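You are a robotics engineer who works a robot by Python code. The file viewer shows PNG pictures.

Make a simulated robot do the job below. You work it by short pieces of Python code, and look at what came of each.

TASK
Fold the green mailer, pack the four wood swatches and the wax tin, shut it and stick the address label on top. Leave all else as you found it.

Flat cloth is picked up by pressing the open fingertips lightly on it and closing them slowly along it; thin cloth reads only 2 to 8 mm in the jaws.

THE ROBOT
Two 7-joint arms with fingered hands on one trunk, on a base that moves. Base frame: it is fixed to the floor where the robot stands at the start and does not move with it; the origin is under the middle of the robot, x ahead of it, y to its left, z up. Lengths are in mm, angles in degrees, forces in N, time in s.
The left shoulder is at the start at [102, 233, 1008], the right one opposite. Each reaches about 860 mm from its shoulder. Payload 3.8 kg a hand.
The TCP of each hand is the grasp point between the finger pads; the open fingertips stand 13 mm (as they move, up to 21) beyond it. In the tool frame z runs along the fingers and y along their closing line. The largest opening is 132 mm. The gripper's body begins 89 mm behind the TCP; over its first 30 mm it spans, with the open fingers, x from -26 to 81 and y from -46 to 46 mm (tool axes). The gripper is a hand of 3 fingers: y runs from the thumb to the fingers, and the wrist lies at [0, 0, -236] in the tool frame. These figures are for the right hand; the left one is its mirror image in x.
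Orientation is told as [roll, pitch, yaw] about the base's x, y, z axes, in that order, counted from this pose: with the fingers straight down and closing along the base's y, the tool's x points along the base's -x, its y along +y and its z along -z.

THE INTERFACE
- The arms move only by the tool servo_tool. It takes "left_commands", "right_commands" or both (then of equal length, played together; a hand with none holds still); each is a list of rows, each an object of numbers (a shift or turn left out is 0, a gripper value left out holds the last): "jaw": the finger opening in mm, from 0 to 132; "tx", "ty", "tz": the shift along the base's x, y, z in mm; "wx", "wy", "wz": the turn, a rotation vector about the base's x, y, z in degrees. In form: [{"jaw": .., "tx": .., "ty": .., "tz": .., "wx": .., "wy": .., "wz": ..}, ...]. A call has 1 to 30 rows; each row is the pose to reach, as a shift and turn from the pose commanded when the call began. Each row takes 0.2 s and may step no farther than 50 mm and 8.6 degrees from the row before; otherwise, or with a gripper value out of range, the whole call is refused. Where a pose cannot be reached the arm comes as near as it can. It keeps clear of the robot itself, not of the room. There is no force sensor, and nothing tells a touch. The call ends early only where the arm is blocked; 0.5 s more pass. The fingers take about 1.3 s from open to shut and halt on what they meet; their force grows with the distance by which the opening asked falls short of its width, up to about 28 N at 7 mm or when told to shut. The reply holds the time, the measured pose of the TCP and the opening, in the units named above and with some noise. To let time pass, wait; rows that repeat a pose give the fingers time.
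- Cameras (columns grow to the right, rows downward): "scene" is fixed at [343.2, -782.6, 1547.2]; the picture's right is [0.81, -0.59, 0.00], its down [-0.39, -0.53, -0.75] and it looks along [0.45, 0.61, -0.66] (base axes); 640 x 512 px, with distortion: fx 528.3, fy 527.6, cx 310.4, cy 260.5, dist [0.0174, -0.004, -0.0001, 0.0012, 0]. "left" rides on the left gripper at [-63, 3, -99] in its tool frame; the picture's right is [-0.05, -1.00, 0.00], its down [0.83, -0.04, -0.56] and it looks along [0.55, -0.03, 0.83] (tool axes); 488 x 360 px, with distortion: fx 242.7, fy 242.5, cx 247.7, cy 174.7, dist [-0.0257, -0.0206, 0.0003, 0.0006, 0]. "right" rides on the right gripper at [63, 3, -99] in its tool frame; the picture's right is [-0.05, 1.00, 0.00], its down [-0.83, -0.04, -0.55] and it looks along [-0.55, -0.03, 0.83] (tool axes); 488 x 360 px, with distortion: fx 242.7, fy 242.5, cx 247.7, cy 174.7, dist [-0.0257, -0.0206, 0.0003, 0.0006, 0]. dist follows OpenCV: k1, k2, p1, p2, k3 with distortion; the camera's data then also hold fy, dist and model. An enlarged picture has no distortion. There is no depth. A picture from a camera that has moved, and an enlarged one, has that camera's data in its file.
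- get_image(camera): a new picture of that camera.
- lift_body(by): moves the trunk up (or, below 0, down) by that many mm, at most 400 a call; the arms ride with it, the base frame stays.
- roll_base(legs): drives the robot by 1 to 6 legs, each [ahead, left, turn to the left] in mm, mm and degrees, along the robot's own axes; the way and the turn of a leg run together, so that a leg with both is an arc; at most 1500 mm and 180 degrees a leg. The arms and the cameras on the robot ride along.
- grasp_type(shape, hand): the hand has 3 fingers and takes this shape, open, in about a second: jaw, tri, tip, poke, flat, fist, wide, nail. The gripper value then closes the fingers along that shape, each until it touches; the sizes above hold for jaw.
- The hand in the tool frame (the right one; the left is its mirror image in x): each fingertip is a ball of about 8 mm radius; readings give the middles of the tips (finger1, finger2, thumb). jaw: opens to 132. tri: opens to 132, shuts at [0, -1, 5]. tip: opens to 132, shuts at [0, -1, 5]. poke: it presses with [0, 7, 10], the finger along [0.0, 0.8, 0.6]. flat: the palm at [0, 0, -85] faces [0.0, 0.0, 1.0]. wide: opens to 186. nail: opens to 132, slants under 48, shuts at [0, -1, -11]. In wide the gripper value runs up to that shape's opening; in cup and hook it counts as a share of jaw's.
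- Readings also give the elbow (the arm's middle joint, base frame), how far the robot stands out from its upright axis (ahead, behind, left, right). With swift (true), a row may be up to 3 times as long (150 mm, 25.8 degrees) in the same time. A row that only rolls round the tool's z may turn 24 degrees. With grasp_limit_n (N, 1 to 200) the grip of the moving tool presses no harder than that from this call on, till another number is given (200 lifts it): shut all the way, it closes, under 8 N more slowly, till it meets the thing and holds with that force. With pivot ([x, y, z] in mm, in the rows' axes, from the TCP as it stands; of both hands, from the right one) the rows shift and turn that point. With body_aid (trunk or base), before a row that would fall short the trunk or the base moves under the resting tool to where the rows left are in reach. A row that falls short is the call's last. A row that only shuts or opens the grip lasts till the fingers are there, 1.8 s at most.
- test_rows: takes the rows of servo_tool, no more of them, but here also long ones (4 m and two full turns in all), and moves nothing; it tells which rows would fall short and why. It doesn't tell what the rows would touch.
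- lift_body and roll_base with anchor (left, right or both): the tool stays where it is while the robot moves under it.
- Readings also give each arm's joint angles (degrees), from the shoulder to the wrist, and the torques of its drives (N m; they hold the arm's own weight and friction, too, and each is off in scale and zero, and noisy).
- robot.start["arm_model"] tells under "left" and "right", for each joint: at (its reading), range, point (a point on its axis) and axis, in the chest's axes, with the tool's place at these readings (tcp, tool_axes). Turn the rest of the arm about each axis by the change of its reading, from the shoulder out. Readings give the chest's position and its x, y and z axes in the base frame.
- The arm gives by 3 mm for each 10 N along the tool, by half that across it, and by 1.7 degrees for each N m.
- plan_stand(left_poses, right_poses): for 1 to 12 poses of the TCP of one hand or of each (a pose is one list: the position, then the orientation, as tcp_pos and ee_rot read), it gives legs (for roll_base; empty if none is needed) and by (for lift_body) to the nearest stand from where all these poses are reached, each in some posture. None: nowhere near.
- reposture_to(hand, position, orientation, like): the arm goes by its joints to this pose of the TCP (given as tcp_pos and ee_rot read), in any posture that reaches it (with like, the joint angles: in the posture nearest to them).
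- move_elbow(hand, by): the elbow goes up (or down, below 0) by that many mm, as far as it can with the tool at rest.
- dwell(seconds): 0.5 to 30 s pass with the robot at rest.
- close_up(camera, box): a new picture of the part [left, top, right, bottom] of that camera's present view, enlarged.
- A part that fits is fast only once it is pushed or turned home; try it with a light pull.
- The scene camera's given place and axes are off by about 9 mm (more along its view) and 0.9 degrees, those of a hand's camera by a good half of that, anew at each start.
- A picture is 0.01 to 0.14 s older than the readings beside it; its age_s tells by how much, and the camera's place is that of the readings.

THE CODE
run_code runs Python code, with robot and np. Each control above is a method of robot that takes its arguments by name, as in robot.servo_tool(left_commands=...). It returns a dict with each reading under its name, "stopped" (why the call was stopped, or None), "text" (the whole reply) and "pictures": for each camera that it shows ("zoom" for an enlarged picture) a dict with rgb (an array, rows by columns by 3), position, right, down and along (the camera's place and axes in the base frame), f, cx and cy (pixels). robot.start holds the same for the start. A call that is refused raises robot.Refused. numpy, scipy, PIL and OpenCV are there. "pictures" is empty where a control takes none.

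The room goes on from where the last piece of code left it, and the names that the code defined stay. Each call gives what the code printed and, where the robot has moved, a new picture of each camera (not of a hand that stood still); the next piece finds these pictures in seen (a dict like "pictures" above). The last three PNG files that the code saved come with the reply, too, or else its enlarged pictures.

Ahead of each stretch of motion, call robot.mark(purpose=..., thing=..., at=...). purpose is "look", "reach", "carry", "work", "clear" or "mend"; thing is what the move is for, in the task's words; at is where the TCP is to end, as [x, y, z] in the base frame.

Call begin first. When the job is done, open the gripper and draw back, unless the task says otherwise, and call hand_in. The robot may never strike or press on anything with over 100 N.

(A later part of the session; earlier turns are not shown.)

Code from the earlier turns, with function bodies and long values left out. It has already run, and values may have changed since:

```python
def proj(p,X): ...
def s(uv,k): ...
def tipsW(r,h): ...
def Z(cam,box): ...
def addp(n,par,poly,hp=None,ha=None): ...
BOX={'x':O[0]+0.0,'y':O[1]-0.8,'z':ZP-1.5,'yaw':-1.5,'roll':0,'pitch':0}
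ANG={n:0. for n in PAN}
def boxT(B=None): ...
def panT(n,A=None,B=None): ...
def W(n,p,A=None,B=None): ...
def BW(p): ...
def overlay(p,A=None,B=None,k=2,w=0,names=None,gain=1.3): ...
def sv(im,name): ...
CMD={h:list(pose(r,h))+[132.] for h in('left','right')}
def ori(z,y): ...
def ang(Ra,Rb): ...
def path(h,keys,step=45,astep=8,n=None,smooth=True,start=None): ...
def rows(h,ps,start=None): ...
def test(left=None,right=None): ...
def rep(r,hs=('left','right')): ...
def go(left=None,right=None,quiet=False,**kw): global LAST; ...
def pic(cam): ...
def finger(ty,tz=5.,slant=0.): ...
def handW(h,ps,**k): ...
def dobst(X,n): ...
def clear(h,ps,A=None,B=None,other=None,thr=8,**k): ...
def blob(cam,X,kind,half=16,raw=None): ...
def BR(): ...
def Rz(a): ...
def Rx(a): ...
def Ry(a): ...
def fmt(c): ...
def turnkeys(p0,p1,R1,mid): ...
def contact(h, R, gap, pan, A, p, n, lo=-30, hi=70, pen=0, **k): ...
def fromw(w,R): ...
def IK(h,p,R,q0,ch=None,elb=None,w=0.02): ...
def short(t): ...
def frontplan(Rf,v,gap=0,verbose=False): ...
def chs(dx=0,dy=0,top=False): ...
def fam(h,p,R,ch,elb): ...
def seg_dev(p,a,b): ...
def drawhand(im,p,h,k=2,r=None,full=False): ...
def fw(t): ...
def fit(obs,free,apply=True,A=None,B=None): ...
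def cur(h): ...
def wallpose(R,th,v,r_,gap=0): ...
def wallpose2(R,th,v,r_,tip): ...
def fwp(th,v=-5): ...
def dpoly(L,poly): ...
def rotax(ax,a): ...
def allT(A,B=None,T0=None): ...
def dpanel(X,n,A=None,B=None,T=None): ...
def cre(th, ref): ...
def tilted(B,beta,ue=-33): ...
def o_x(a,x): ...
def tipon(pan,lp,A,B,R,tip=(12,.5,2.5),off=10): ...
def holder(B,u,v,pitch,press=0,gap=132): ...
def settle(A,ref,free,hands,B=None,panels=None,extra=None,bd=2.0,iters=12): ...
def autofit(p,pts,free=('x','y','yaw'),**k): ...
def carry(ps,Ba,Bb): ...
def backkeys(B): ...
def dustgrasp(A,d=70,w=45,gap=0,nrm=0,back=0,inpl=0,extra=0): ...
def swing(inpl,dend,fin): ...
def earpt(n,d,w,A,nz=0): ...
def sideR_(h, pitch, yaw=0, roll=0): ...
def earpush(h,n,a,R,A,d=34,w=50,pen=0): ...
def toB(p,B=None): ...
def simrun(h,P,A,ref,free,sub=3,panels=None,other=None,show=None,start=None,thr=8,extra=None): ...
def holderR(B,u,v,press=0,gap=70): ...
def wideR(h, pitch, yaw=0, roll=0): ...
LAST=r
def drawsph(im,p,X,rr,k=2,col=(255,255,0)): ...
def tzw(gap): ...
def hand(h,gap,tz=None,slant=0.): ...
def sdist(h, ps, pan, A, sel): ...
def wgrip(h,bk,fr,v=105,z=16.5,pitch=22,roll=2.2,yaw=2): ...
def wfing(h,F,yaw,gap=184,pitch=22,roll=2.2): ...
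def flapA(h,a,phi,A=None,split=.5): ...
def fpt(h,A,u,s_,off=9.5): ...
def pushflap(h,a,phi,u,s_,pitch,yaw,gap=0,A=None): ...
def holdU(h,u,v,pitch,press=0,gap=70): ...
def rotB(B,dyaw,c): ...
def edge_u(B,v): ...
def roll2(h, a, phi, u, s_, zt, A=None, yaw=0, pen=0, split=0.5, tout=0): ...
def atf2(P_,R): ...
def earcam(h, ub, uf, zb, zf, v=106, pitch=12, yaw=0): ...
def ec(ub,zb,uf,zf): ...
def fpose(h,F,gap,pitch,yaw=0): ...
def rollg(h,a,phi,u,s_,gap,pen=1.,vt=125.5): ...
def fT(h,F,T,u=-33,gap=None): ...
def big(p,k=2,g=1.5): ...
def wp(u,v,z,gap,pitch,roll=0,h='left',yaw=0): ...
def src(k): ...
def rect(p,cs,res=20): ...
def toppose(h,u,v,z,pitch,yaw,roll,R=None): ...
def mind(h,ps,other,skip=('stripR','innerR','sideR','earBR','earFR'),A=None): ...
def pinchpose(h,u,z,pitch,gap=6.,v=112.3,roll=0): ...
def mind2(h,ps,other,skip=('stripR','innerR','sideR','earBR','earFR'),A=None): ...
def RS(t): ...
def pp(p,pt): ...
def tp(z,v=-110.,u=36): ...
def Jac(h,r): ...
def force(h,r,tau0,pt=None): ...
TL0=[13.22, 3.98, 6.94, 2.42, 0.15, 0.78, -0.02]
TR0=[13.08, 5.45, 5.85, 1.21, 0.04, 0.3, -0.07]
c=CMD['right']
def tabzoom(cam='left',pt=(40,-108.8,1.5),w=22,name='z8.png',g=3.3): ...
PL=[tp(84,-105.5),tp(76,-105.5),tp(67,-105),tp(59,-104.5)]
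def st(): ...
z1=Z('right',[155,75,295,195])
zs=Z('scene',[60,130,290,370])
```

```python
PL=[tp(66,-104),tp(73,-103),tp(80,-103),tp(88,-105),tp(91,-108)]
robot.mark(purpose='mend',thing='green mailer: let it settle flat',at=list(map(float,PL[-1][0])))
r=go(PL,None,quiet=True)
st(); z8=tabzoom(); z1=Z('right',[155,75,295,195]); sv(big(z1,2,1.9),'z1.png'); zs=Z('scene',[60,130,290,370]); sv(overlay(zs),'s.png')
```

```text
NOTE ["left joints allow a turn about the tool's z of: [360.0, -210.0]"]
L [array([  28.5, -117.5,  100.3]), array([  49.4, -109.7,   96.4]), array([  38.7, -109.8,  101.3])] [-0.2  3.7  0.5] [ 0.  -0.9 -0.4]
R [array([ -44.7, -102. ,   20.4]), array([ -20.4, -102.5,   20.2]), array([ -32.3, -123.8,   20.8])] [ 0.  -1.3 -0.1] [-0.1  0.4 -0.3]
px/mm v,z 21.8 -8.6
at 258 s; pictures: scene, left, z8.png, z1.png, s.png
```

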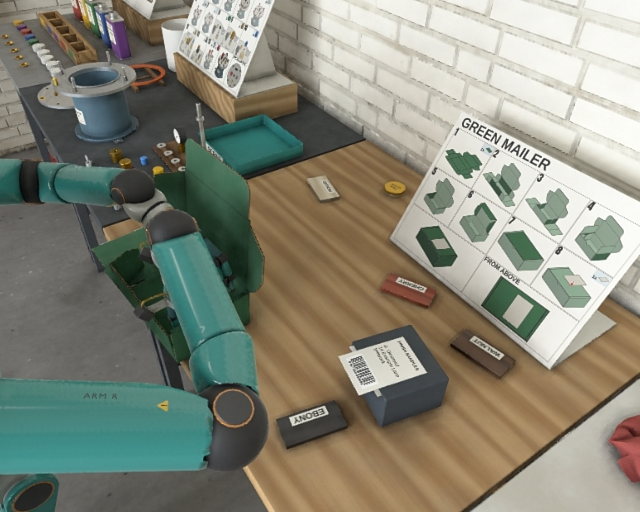

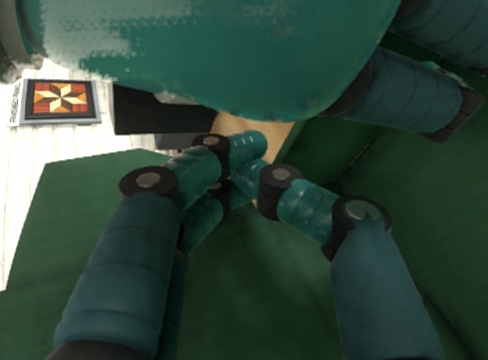

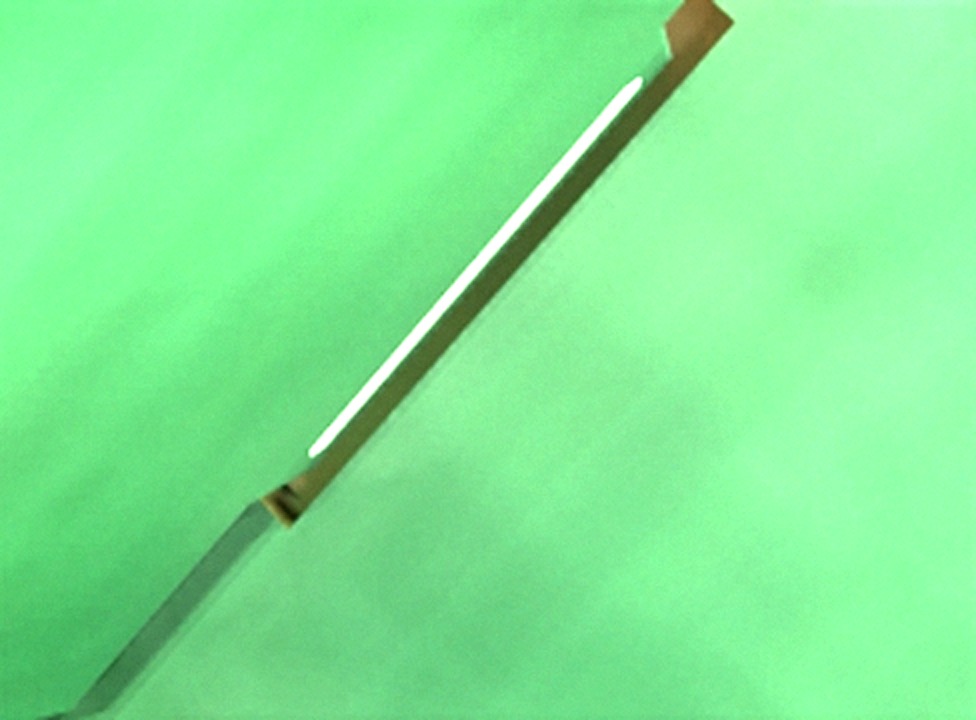

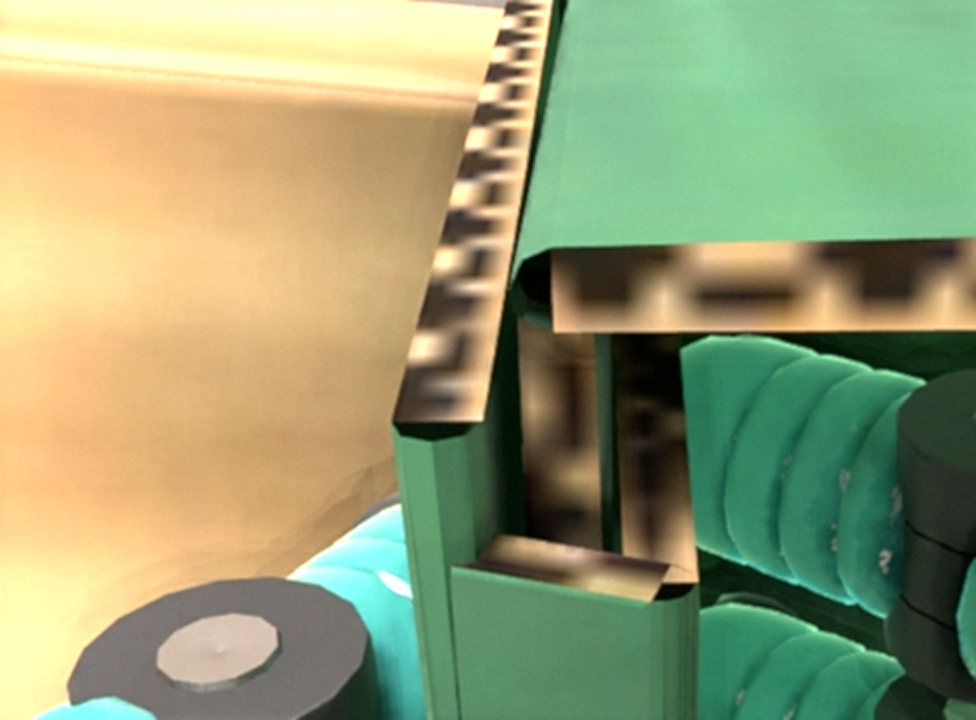

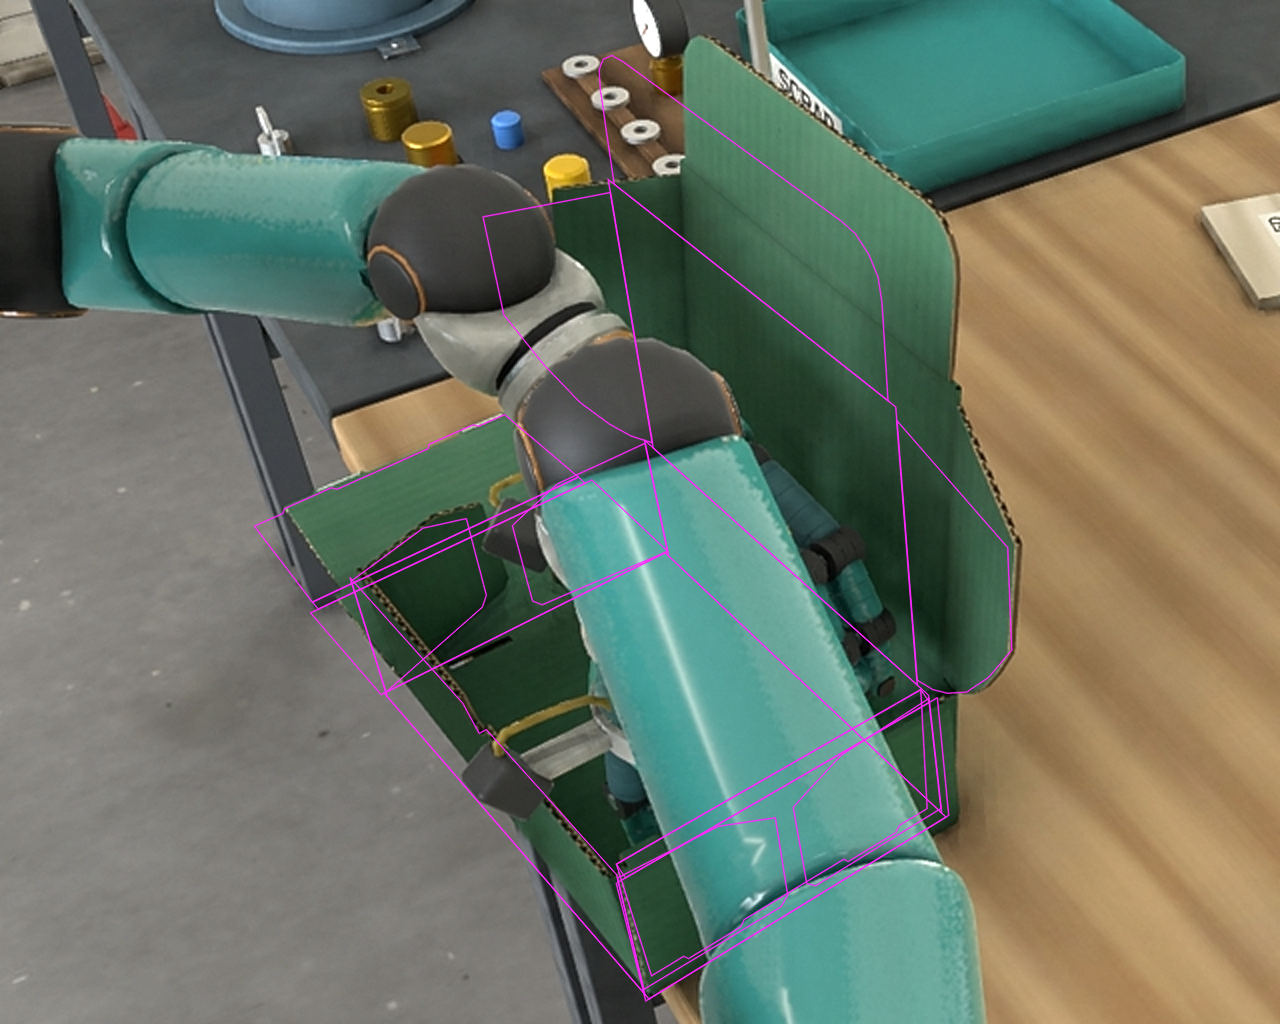

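```python
ANG.update(stripR=65,innerR=115,sideR=90,front=85,back=83,lid=0)
obs=[('front',[-148,112.3,0],zs,s((360,572),2)),('innerL',[-69,266.3,0],zs,s((286,510),2)),('sideR',[76,-115.5,0],zs,s((957,822),2)),('lid',[293.5,-104.5,0],zs,s((957,386),2)),('lid',[293.5,104.5,0],zs,s((682,161),2)),
('dustR',[264,-168,0],zs,s((1018,540),2)),('dustL',[264,168,0],zs,s((554,190),2)),('earFL',[-130,182,0],zs,s((489,507),2)),
('sideR',[-76,-188.5,0],z1,s((438,421),2)),('stripR',[-72,-188.5,0],z1,s((475,550),2)),('stripR',[-72,-195,0],z1,s((662,582),2)),('front',[-148,-112.3,0],z1,s((552,289),2)),
('base',[55,-106.7,1.5],z8,s((290,527),2)),('base',[24,-106.7,1.5],z8,s((733,22),2))]
fit(obs,['x','y','yaw','front','back','lid','earFL','dustL','dustR']); RB=boxT()[0]
pl=pic('left'); z7=Z('left',[225,80,345,200]); sv(overlay(z7,gain=2.2,names=['innerR','stripR','sideR']),'z7.png'); st(); print(LAST['left_fingertips'])
```

```text
{'x': 573.2, 'y': -84.8, 'yaw': 2.6, 'front': 86.5, 'back': 81.2, 'lid': 3.0, 'earFL': 73.5, 'dustL': 35.7, 'dustR': 13.2} res mm [1.5 0.7 2.3 0.7 0.9 1.9 0.2 0.3 2.  2.8 2.6 0.5 5.  5.3]
L [array([  26.3, -116.1,  100.3]), array([  46.9, -107.5,   96.4]), array([  36.2, -108.1,  101.3])] [-0.4  3.7  0.5] [ 0.  -0.9 -0.4]
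R [array([ -47.4, -103.5,   20.4]), array([ -23.1, -103.1,   20.2]), array([ -34.1, -124.9,   20.8])] [ 0.1 -1.3 -0.1] [-0.1  0.4 -0.3]
[[-11.3, 1.6, 5.1], [11.3, 0.1, 3.5], [0.3, 1.6, -0.4]]
at 260 s; pictures: z7.png
```

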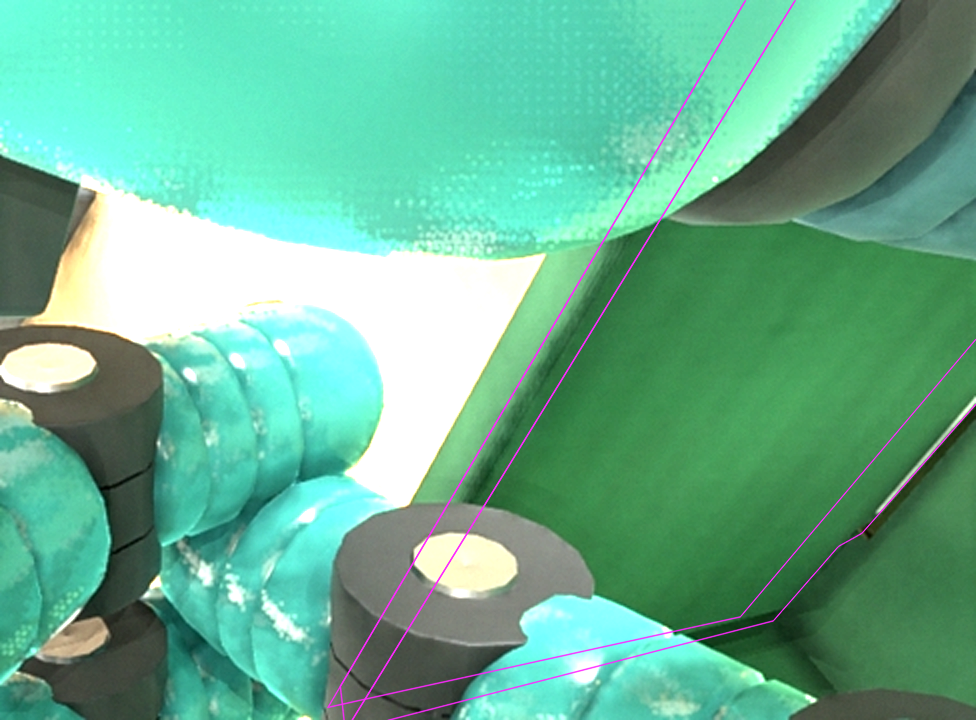

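```python
BOX['y']-=1.8
HR=cur('right'); HR=(HR[0],HR[1],6.)
TT=np.array([[-12,1,4.5],[12,0.5,3.8],[0,1,0.]])
res=[]
for u in (30,36,42,48):
  for pitch in (35,42,50,56):
    for yaw in (-4,0,4,8):
      for roll in (-5,0,5):
        R=sideR_('left',pitch,yaw,roll); p=BW([u,-110.5,84.5])-R@TT[:2].mean(0); ps=(p,R,0.); T=np.array([toB(p+R@t) for t in TT])
        if abs(T[0,1]-T[1,1])>3.5 or abs(T[0,2]-T[1,2])>2: continue
        m=mind2('left',ps,HR); res.append((m[0][0],u,pitch,yaw,roll,m))
for pitch in (35,42,50,56):
    for x in sorted([x for x in res if x[2]==pitch],reverse=True)[:3]: print(x[1:])
```

```text
(48, 35, 8, -5, [(13.3, 'lid/backbox'), (15.7, 'dustR/f2tip'), (15.9, 'O:backbox/f1.7')])
(42, 35, 4, 0, [(13.3, 'lid/backbox'), (13.9, 'O:backbox/f1.7'), (21.2, 'dustR/f2tip')])
(42, 35, 4, -5, [(11.9, 'O:backbox/f1.7'), (12.5, 'lid/backbox'), (21.1, 'dustR/f2tip')])
(42, 42, 4, 0, [(13.3, 'O:backbox/f1.7'), (14.0, 'lid/backbox'), (21.2, 'dustR/f2tip')])
(48, 42, 8, -5, [(13.0, 'O:body/cam'), (13.4, 'lid/backbox'), (15.6, 'dustR/f2tip')])
(42, 42, 4, -5, [(11.1, 'O:backbox/f1.7'), (13.1, 'lid/backbox'), (21.1, 'dustR/f2tip')])
(36, 50, -4, 0, [(8.9, 'O:backbox/f1.6'), (9.4, 'lid/backbox'), (13.6, 'tuck/wrist')])
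(42, 50, 0, -5, [(8.1, 'lid/backbox'), (11.3, 'O:body/cam'), (17.5, 'tuck/wrist')])
(36, 50, -4, 5, [(7.9, 'O:body/cam'), (10.3, 'lid/backbox'), (13.6, 'tuck/wrist')])
(36, 56, -4, -5, [(6.3, 'O:backbox/f1.9'), (10.1, 'lid/backbox'), (16.7, 'tuck/wrist')])
(42, 56, -4, 0, [(4.3, 'O:body/cam'), (4.8, 'lid/backbox'), (10.8, 'tuck/wrist')])
(42, 56, -4, -5, [(4.1, 'lid/backbox'), (8.1, 'O:body/cam'), (10.7, 'tuck/wrist')])
at 260 s; pictures: none, as the robot has not moved
```

```python
R_=sideR_('left',46,1,0)
def tq(z,v=-110.8,u=40): return (BW([u,v,z])-R_@TT[:2].mean(0),R_,0.)
print(mind2('left',tq(84),HR),mind2('left',tq(94),HR))
PL=path('left',[tq(93)],n=3)+[tq(85),tq(78,-110),tq(71,-108.8)]
print([mind2('left',k,HR)[0] for k in PL],short(test(PL)))
robot.mark(purpose='work',thing='green mailer: press the top of the right side wall down',at=list(map(float,PL[-1][0])))
r=go(PL,None,quiet=True)
TL0=[14.0,3.6,7.2,2.9,0.1,0.6,0.0]
st(); z8=tabzoom(w=26); z1=Z('right',[155,75,295,195]); sv(big(z1,2,1.9),'z1.png')
```

```text
[(11.2, 'O:body/cam'), (11.7, 'lid/backbox'), (20.8, 'tuck/wrist')] [(11.9, 'O:backbox/f1.8'), (12.7, 'lid/backbox'), (22.0, 'tuck/wrist')]
[(9.4, 'O:backbox/f1.5'), (10.7, 'O:backbox/f1.5'), (11.8, 'O:backbox/f1.8'), (11.3, 'O:body/cam'), (11.1, 'lid/backbox'), (10.4, 'lid/backbox')] every row is in reach
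NOTE ["left joints allow a turn about the tool's z of: [150.0, -230.0]"]
L [array([  27.4, -111.6,   82.4]), array([  50.3, -111.5,   82.8]), array([  38.3, -107.2,   86. ])] [-3.7  3.  20.7] [-1.3 -1.4 11.4]
R [array([ -48.4, -101.9,   19.7]), array([ -23.7, -101.8,   19.4]), array([ -36.3, -125.2,   21.8])] [ 3.1 -1.4 -3.8] [-0.8 -0.1 -1.1]
px/mm v,z 18.2 -7.8
at 264 s; pictures: scene, left, z8.png, z1.png
```

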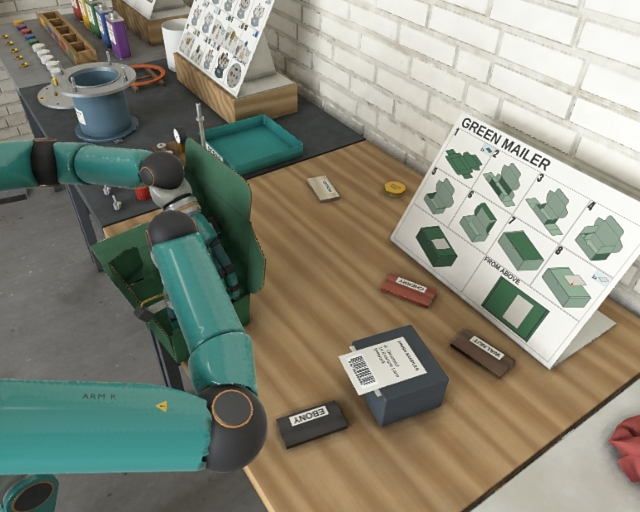

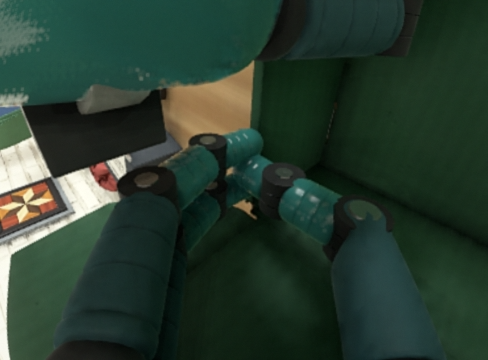

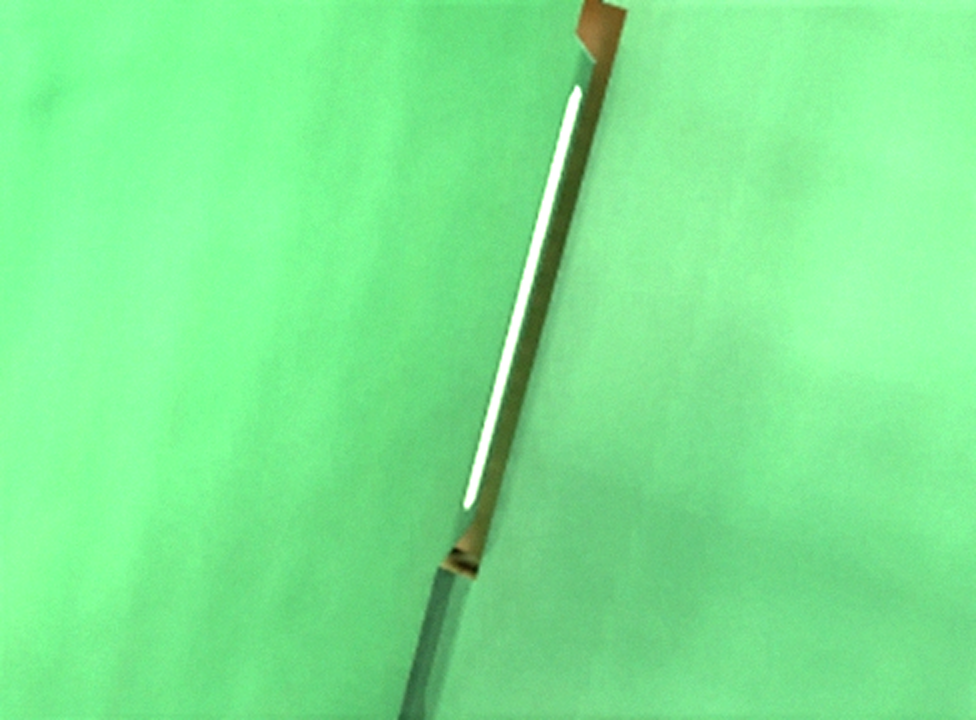

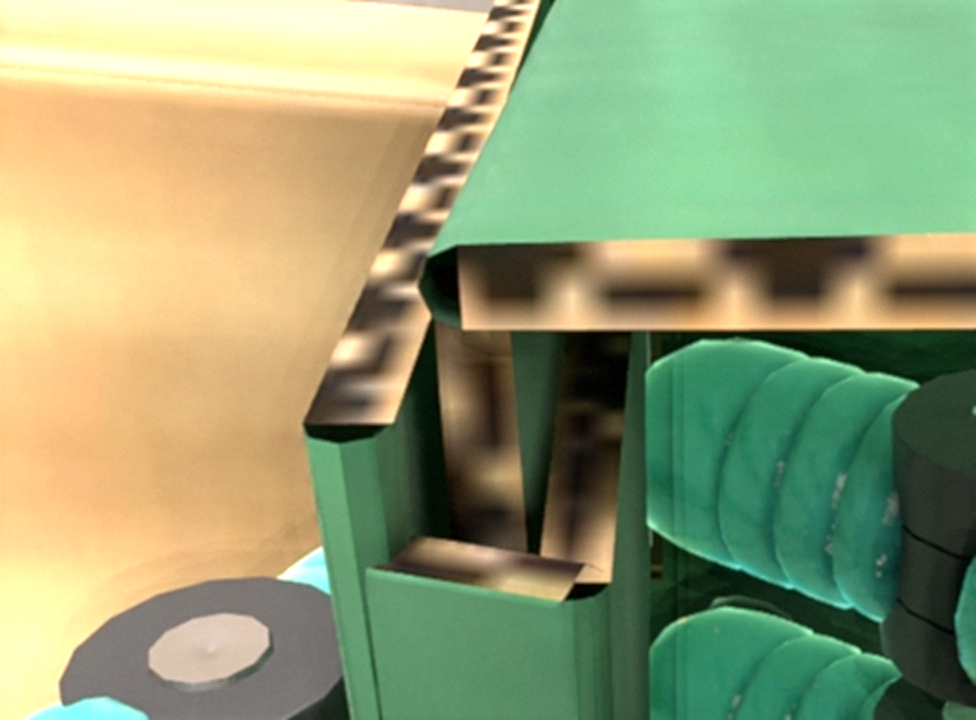

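```python
PL=[tq(68,-105.5),tq(63,-104),tq(59,-103)]
r=go(PL,None,quiet=True)
st(); z8=tabzoom(pt=(38,-108.8,1.5),w=28); z1=Z('right',[155,75,295,195]); sv(big(z1,2,1.9),'z1.png')
```

```text
NOTE ["left joints allow a turn about the tool's z of: [150.0, -230.0]"]
L [array([  28.2, -111.4,   81.1]), array([  51.7, -111.9,   81. ]), array([  40.2, -103.4,   83.4])] [-1.9  1.5 34.5] [ 0.  -2.3 18.9]
R [array([ -48.6, -101.6,   19.6]), array([ -23.9, -101.4,   19.3]), array([ -36.5, -124.9,   21.7])] [ 3.5 -1.9 -4. ] [-1.   0.2 -1.2]
px/mm v,z 16.6 -7.9
at 265 s; pictures: scene, left, z8.png, z1.png
```

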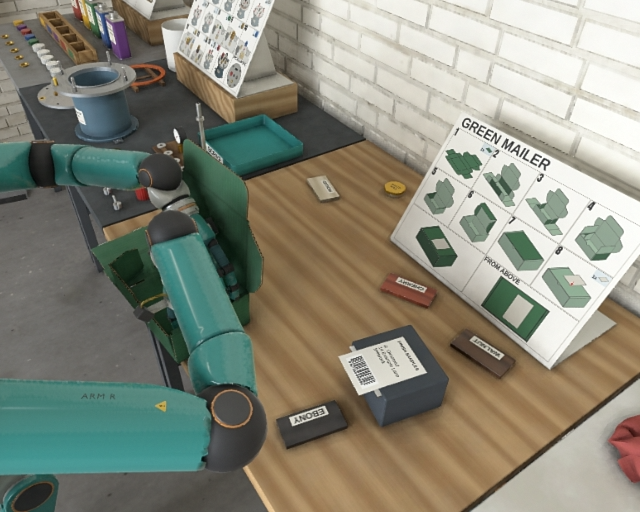

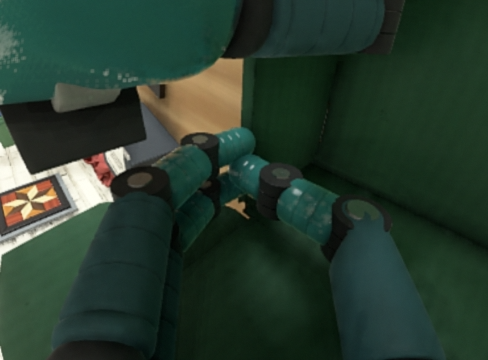

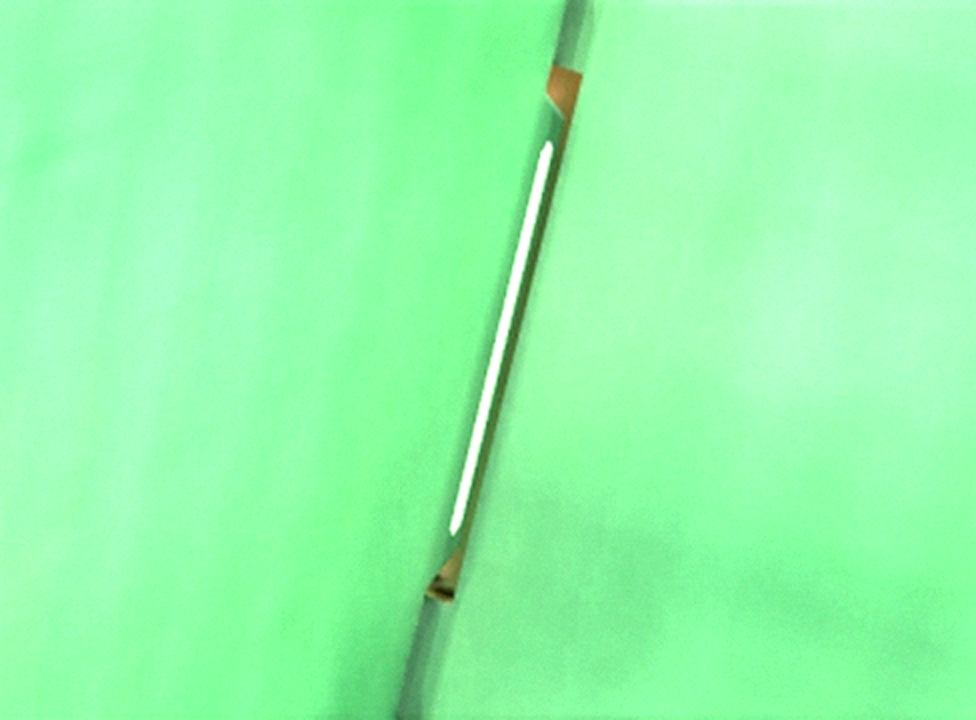

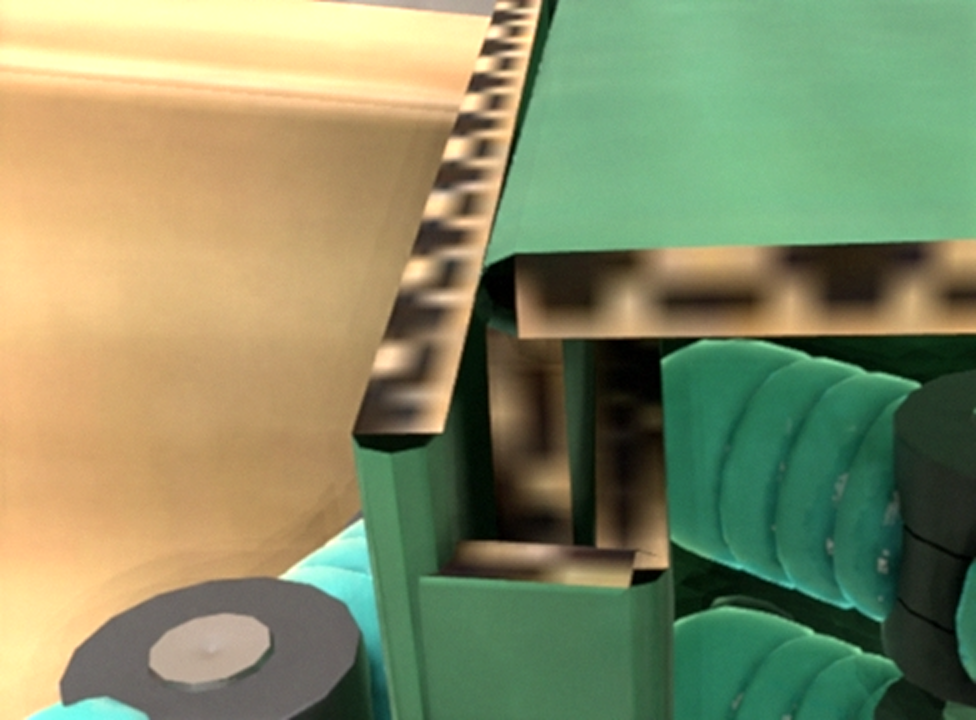

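```python
PL=[tq(55,-101.8),tq(51,-100.8)]
r=go(PL,None,quiet=True)
st(); z8=tabzoom(pt=(38,-108.8,1.5),w=28); z1=Z('right',[155,75,295,195]); sv(big(z1,2,1.9),'z1.png')
```

```text
NOTE ["left joints allow a turn about the tool's z of: [150.0, -230.0]"]
L [array([  28.7, -114.1,   79.9]), array([  52.2, -113.9,   79.2]), array([ 40.7, -99.7,  73.1])] [-2.8  2.3 42. ] [ 0.  -3.  22.5]
R [array([ -48.8, -102.2,   19.7]), array([ -24.1, -102. ,   19.4]), array([ -36.8, -125.5,   21.8])] [ 4.6 -2.2 -5.1] [-1.2 -0.4 -1.1]
px/mm v,z 16.6 -8.6
at 266 s; pictures: scene, left, z8.png, z1.png
```

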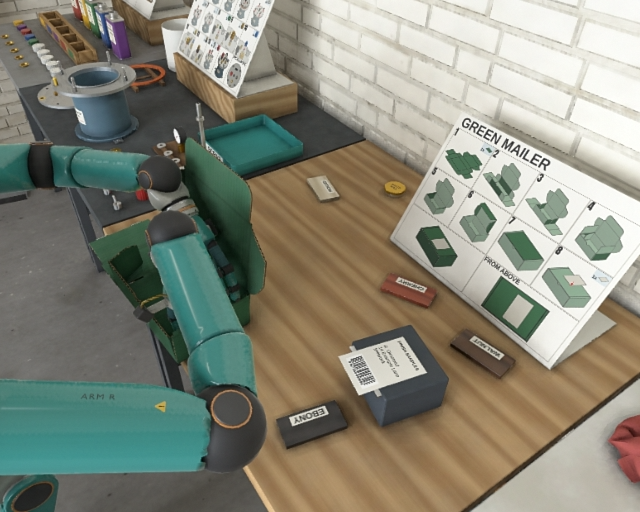

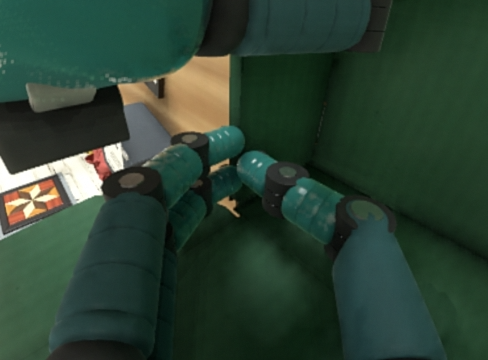

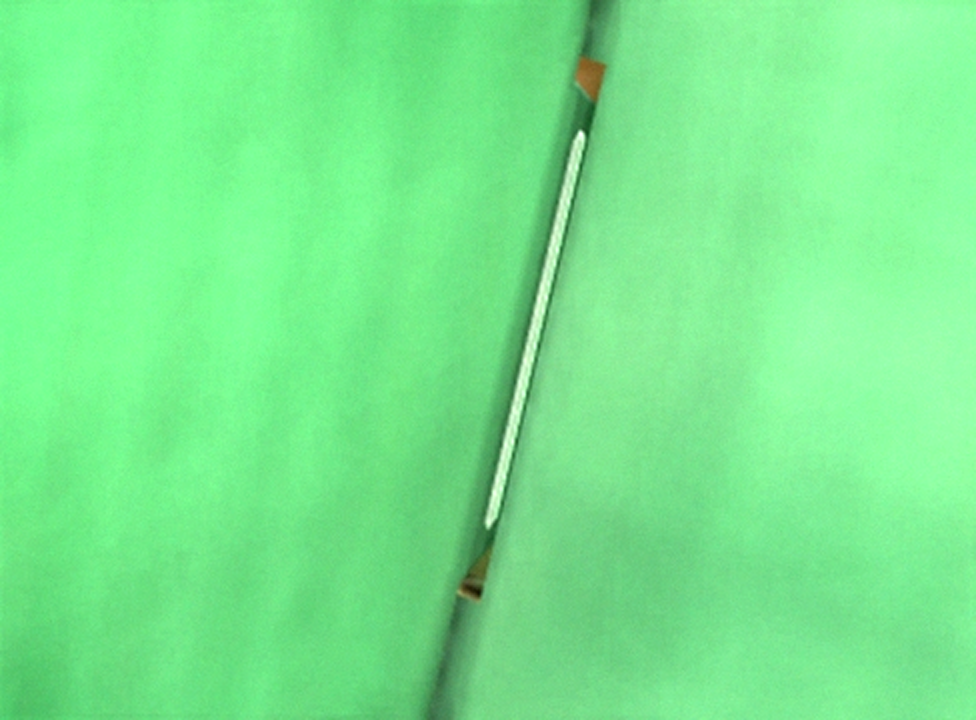

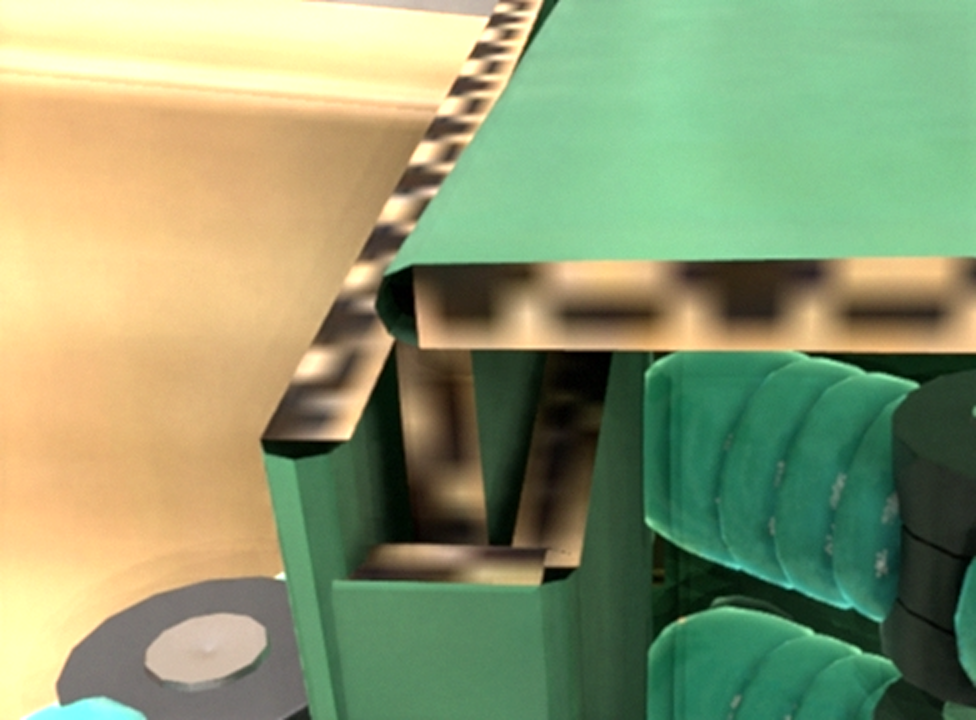

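```python
PL=[tq(48.5,-98.5),tq(46,-97)]
r=go(PL,None,quiet=True)
st(); z8=tabzoom(pt=(38,-108.8,1.5),w=28); z1=Z('right',[155,75,295,195]); sv(big(z1,2,1.9),'z1.png')
```

```text
NOTE ["left joints allow a turn about the tool's z of: [150.0, -230.0]"]
L [array([  28.1, -111.6,   80.3]), array([  52.5, -112.5,   80.4]), array([ 40.3, -95.6,  72.5])] [-4.7  6.5 45.7] [ 0.6 -2.1 26.6]
R [array([ -48.9, -102.1,   19.8]), array([ -24.2, -101.9,   19.5]), array([ -36.9, -125.4,   21.9])] [ 4.2 -2.7 -4.9] [-1.3 -0.3 -1. ]
px/mm v,z 16.3 -8.9
at 267 s; pictures: scene, left, z8.png, z1.png
```

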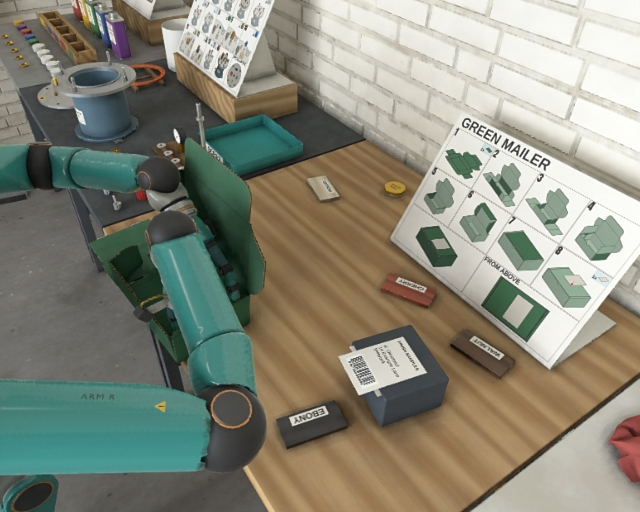

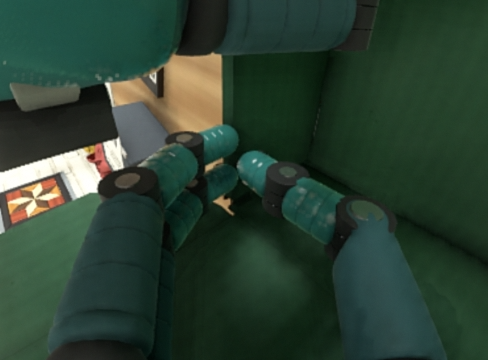

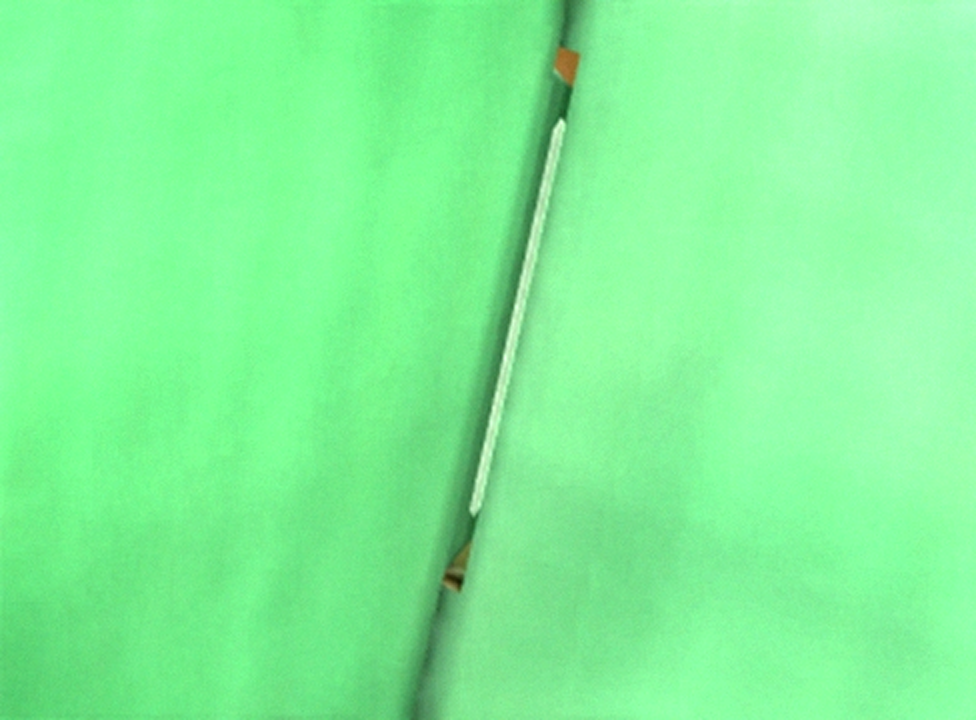

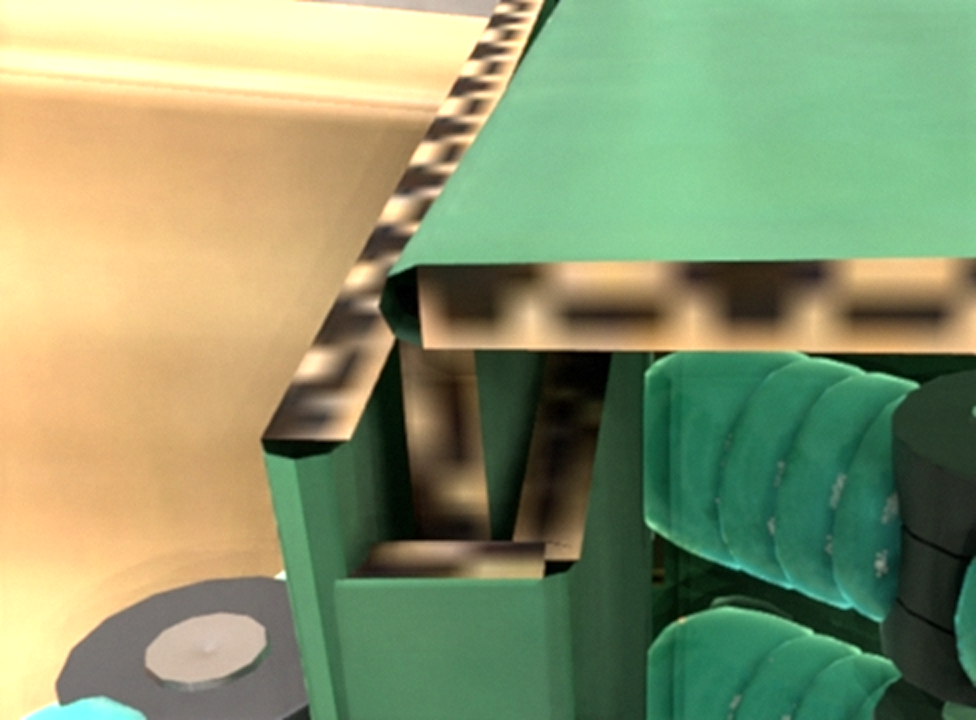

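```python
c=CMD['right']
PL=[tq(56,-101),tq(67,-104),tq(78,-107),tq(88,-108),tq(98,-106),tq(98,-106)]
PR=[tuple(c)]*4+[(c[0],c[1],20.),(c[0],c[1],36.)]
robot.mark(purpose='clear',thing='green mailer: right side wall (see that the tabs hold)',at=list(map(float,PL[-1][0])))
r=go(PL,PR,quiet=True,grasp_limit_n=200)
st(); z8=tabzoom(pt=(38,-108.8,1.5),w=28); z1=Z('right',[155,75,295,195]); sv(big(z1,2,1.9),'z1.png')
```

```text
NOTE ["left joints allow a turn about the tool's z of: [150.0, -190.0]", "right joints allow a turn about the tool's z of: [190.0, -150.0]"]
L [array([  27. , -107.4,   98.2]), array([  50.6, -108.3,   96.4]), array([  39. , -102. ,   95.1])] [-3.4  3.  -0.2] [-1.1 -0.8 -1.5]
R [array([-48.6, -87.6,  20.9]), array([-24.6, -87. ,  21. ]), array([ -35.8, -140.7,   22.4])] [ 0.1 -1.1  0.1] [-0.4 -1.4  0.6]
px/mm v,z 16.1 -6.3
at 269 s; pictures: scene, right, left, z8.png, z1.png
```

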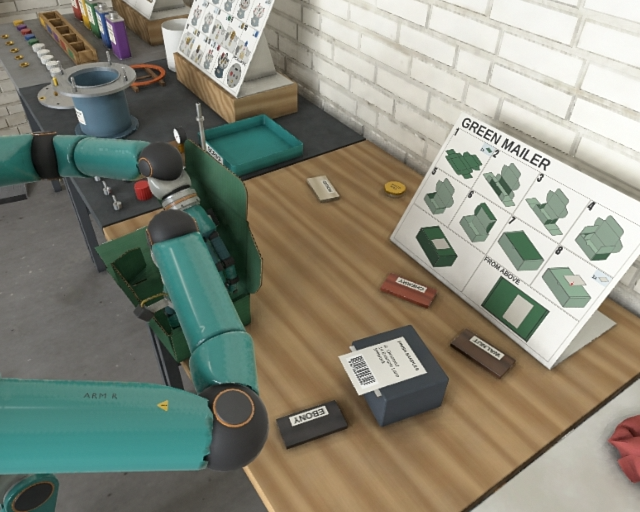

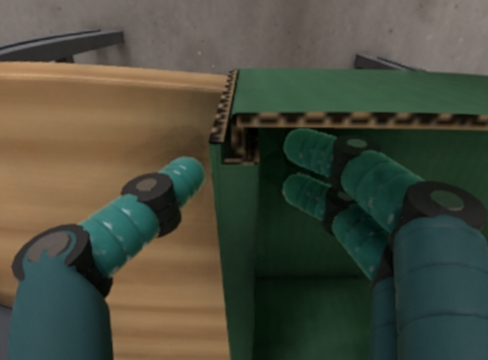

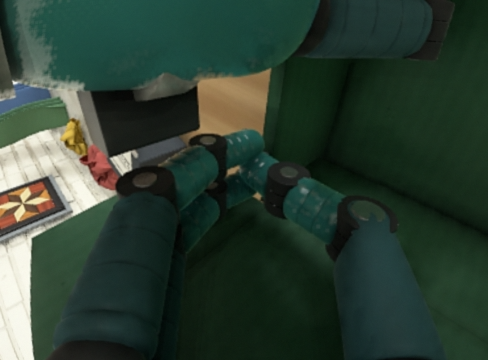

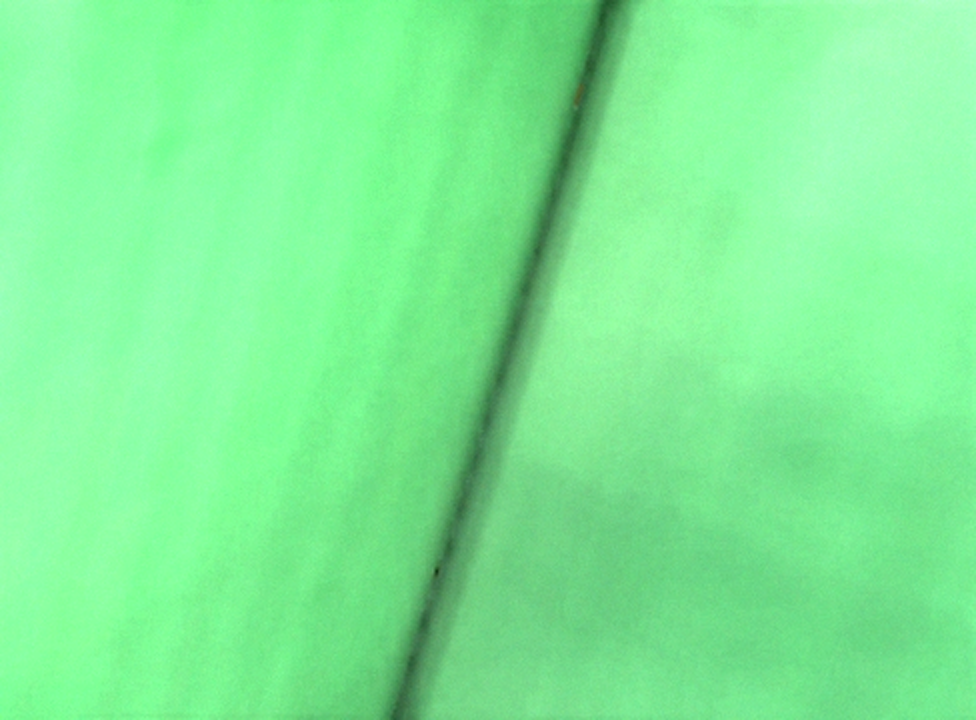

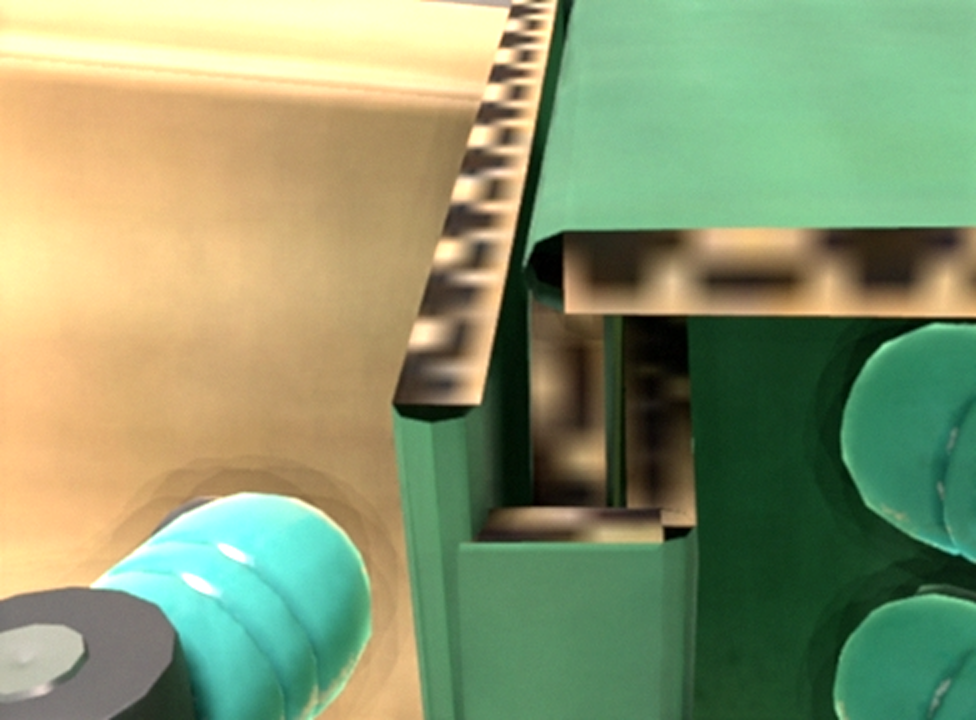

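```python
zs=Z('scene',[60,130,290,370]); sv(big(zs,2,1.5),'s.png')
```

```text
at 269 s; pictures: s.png
```

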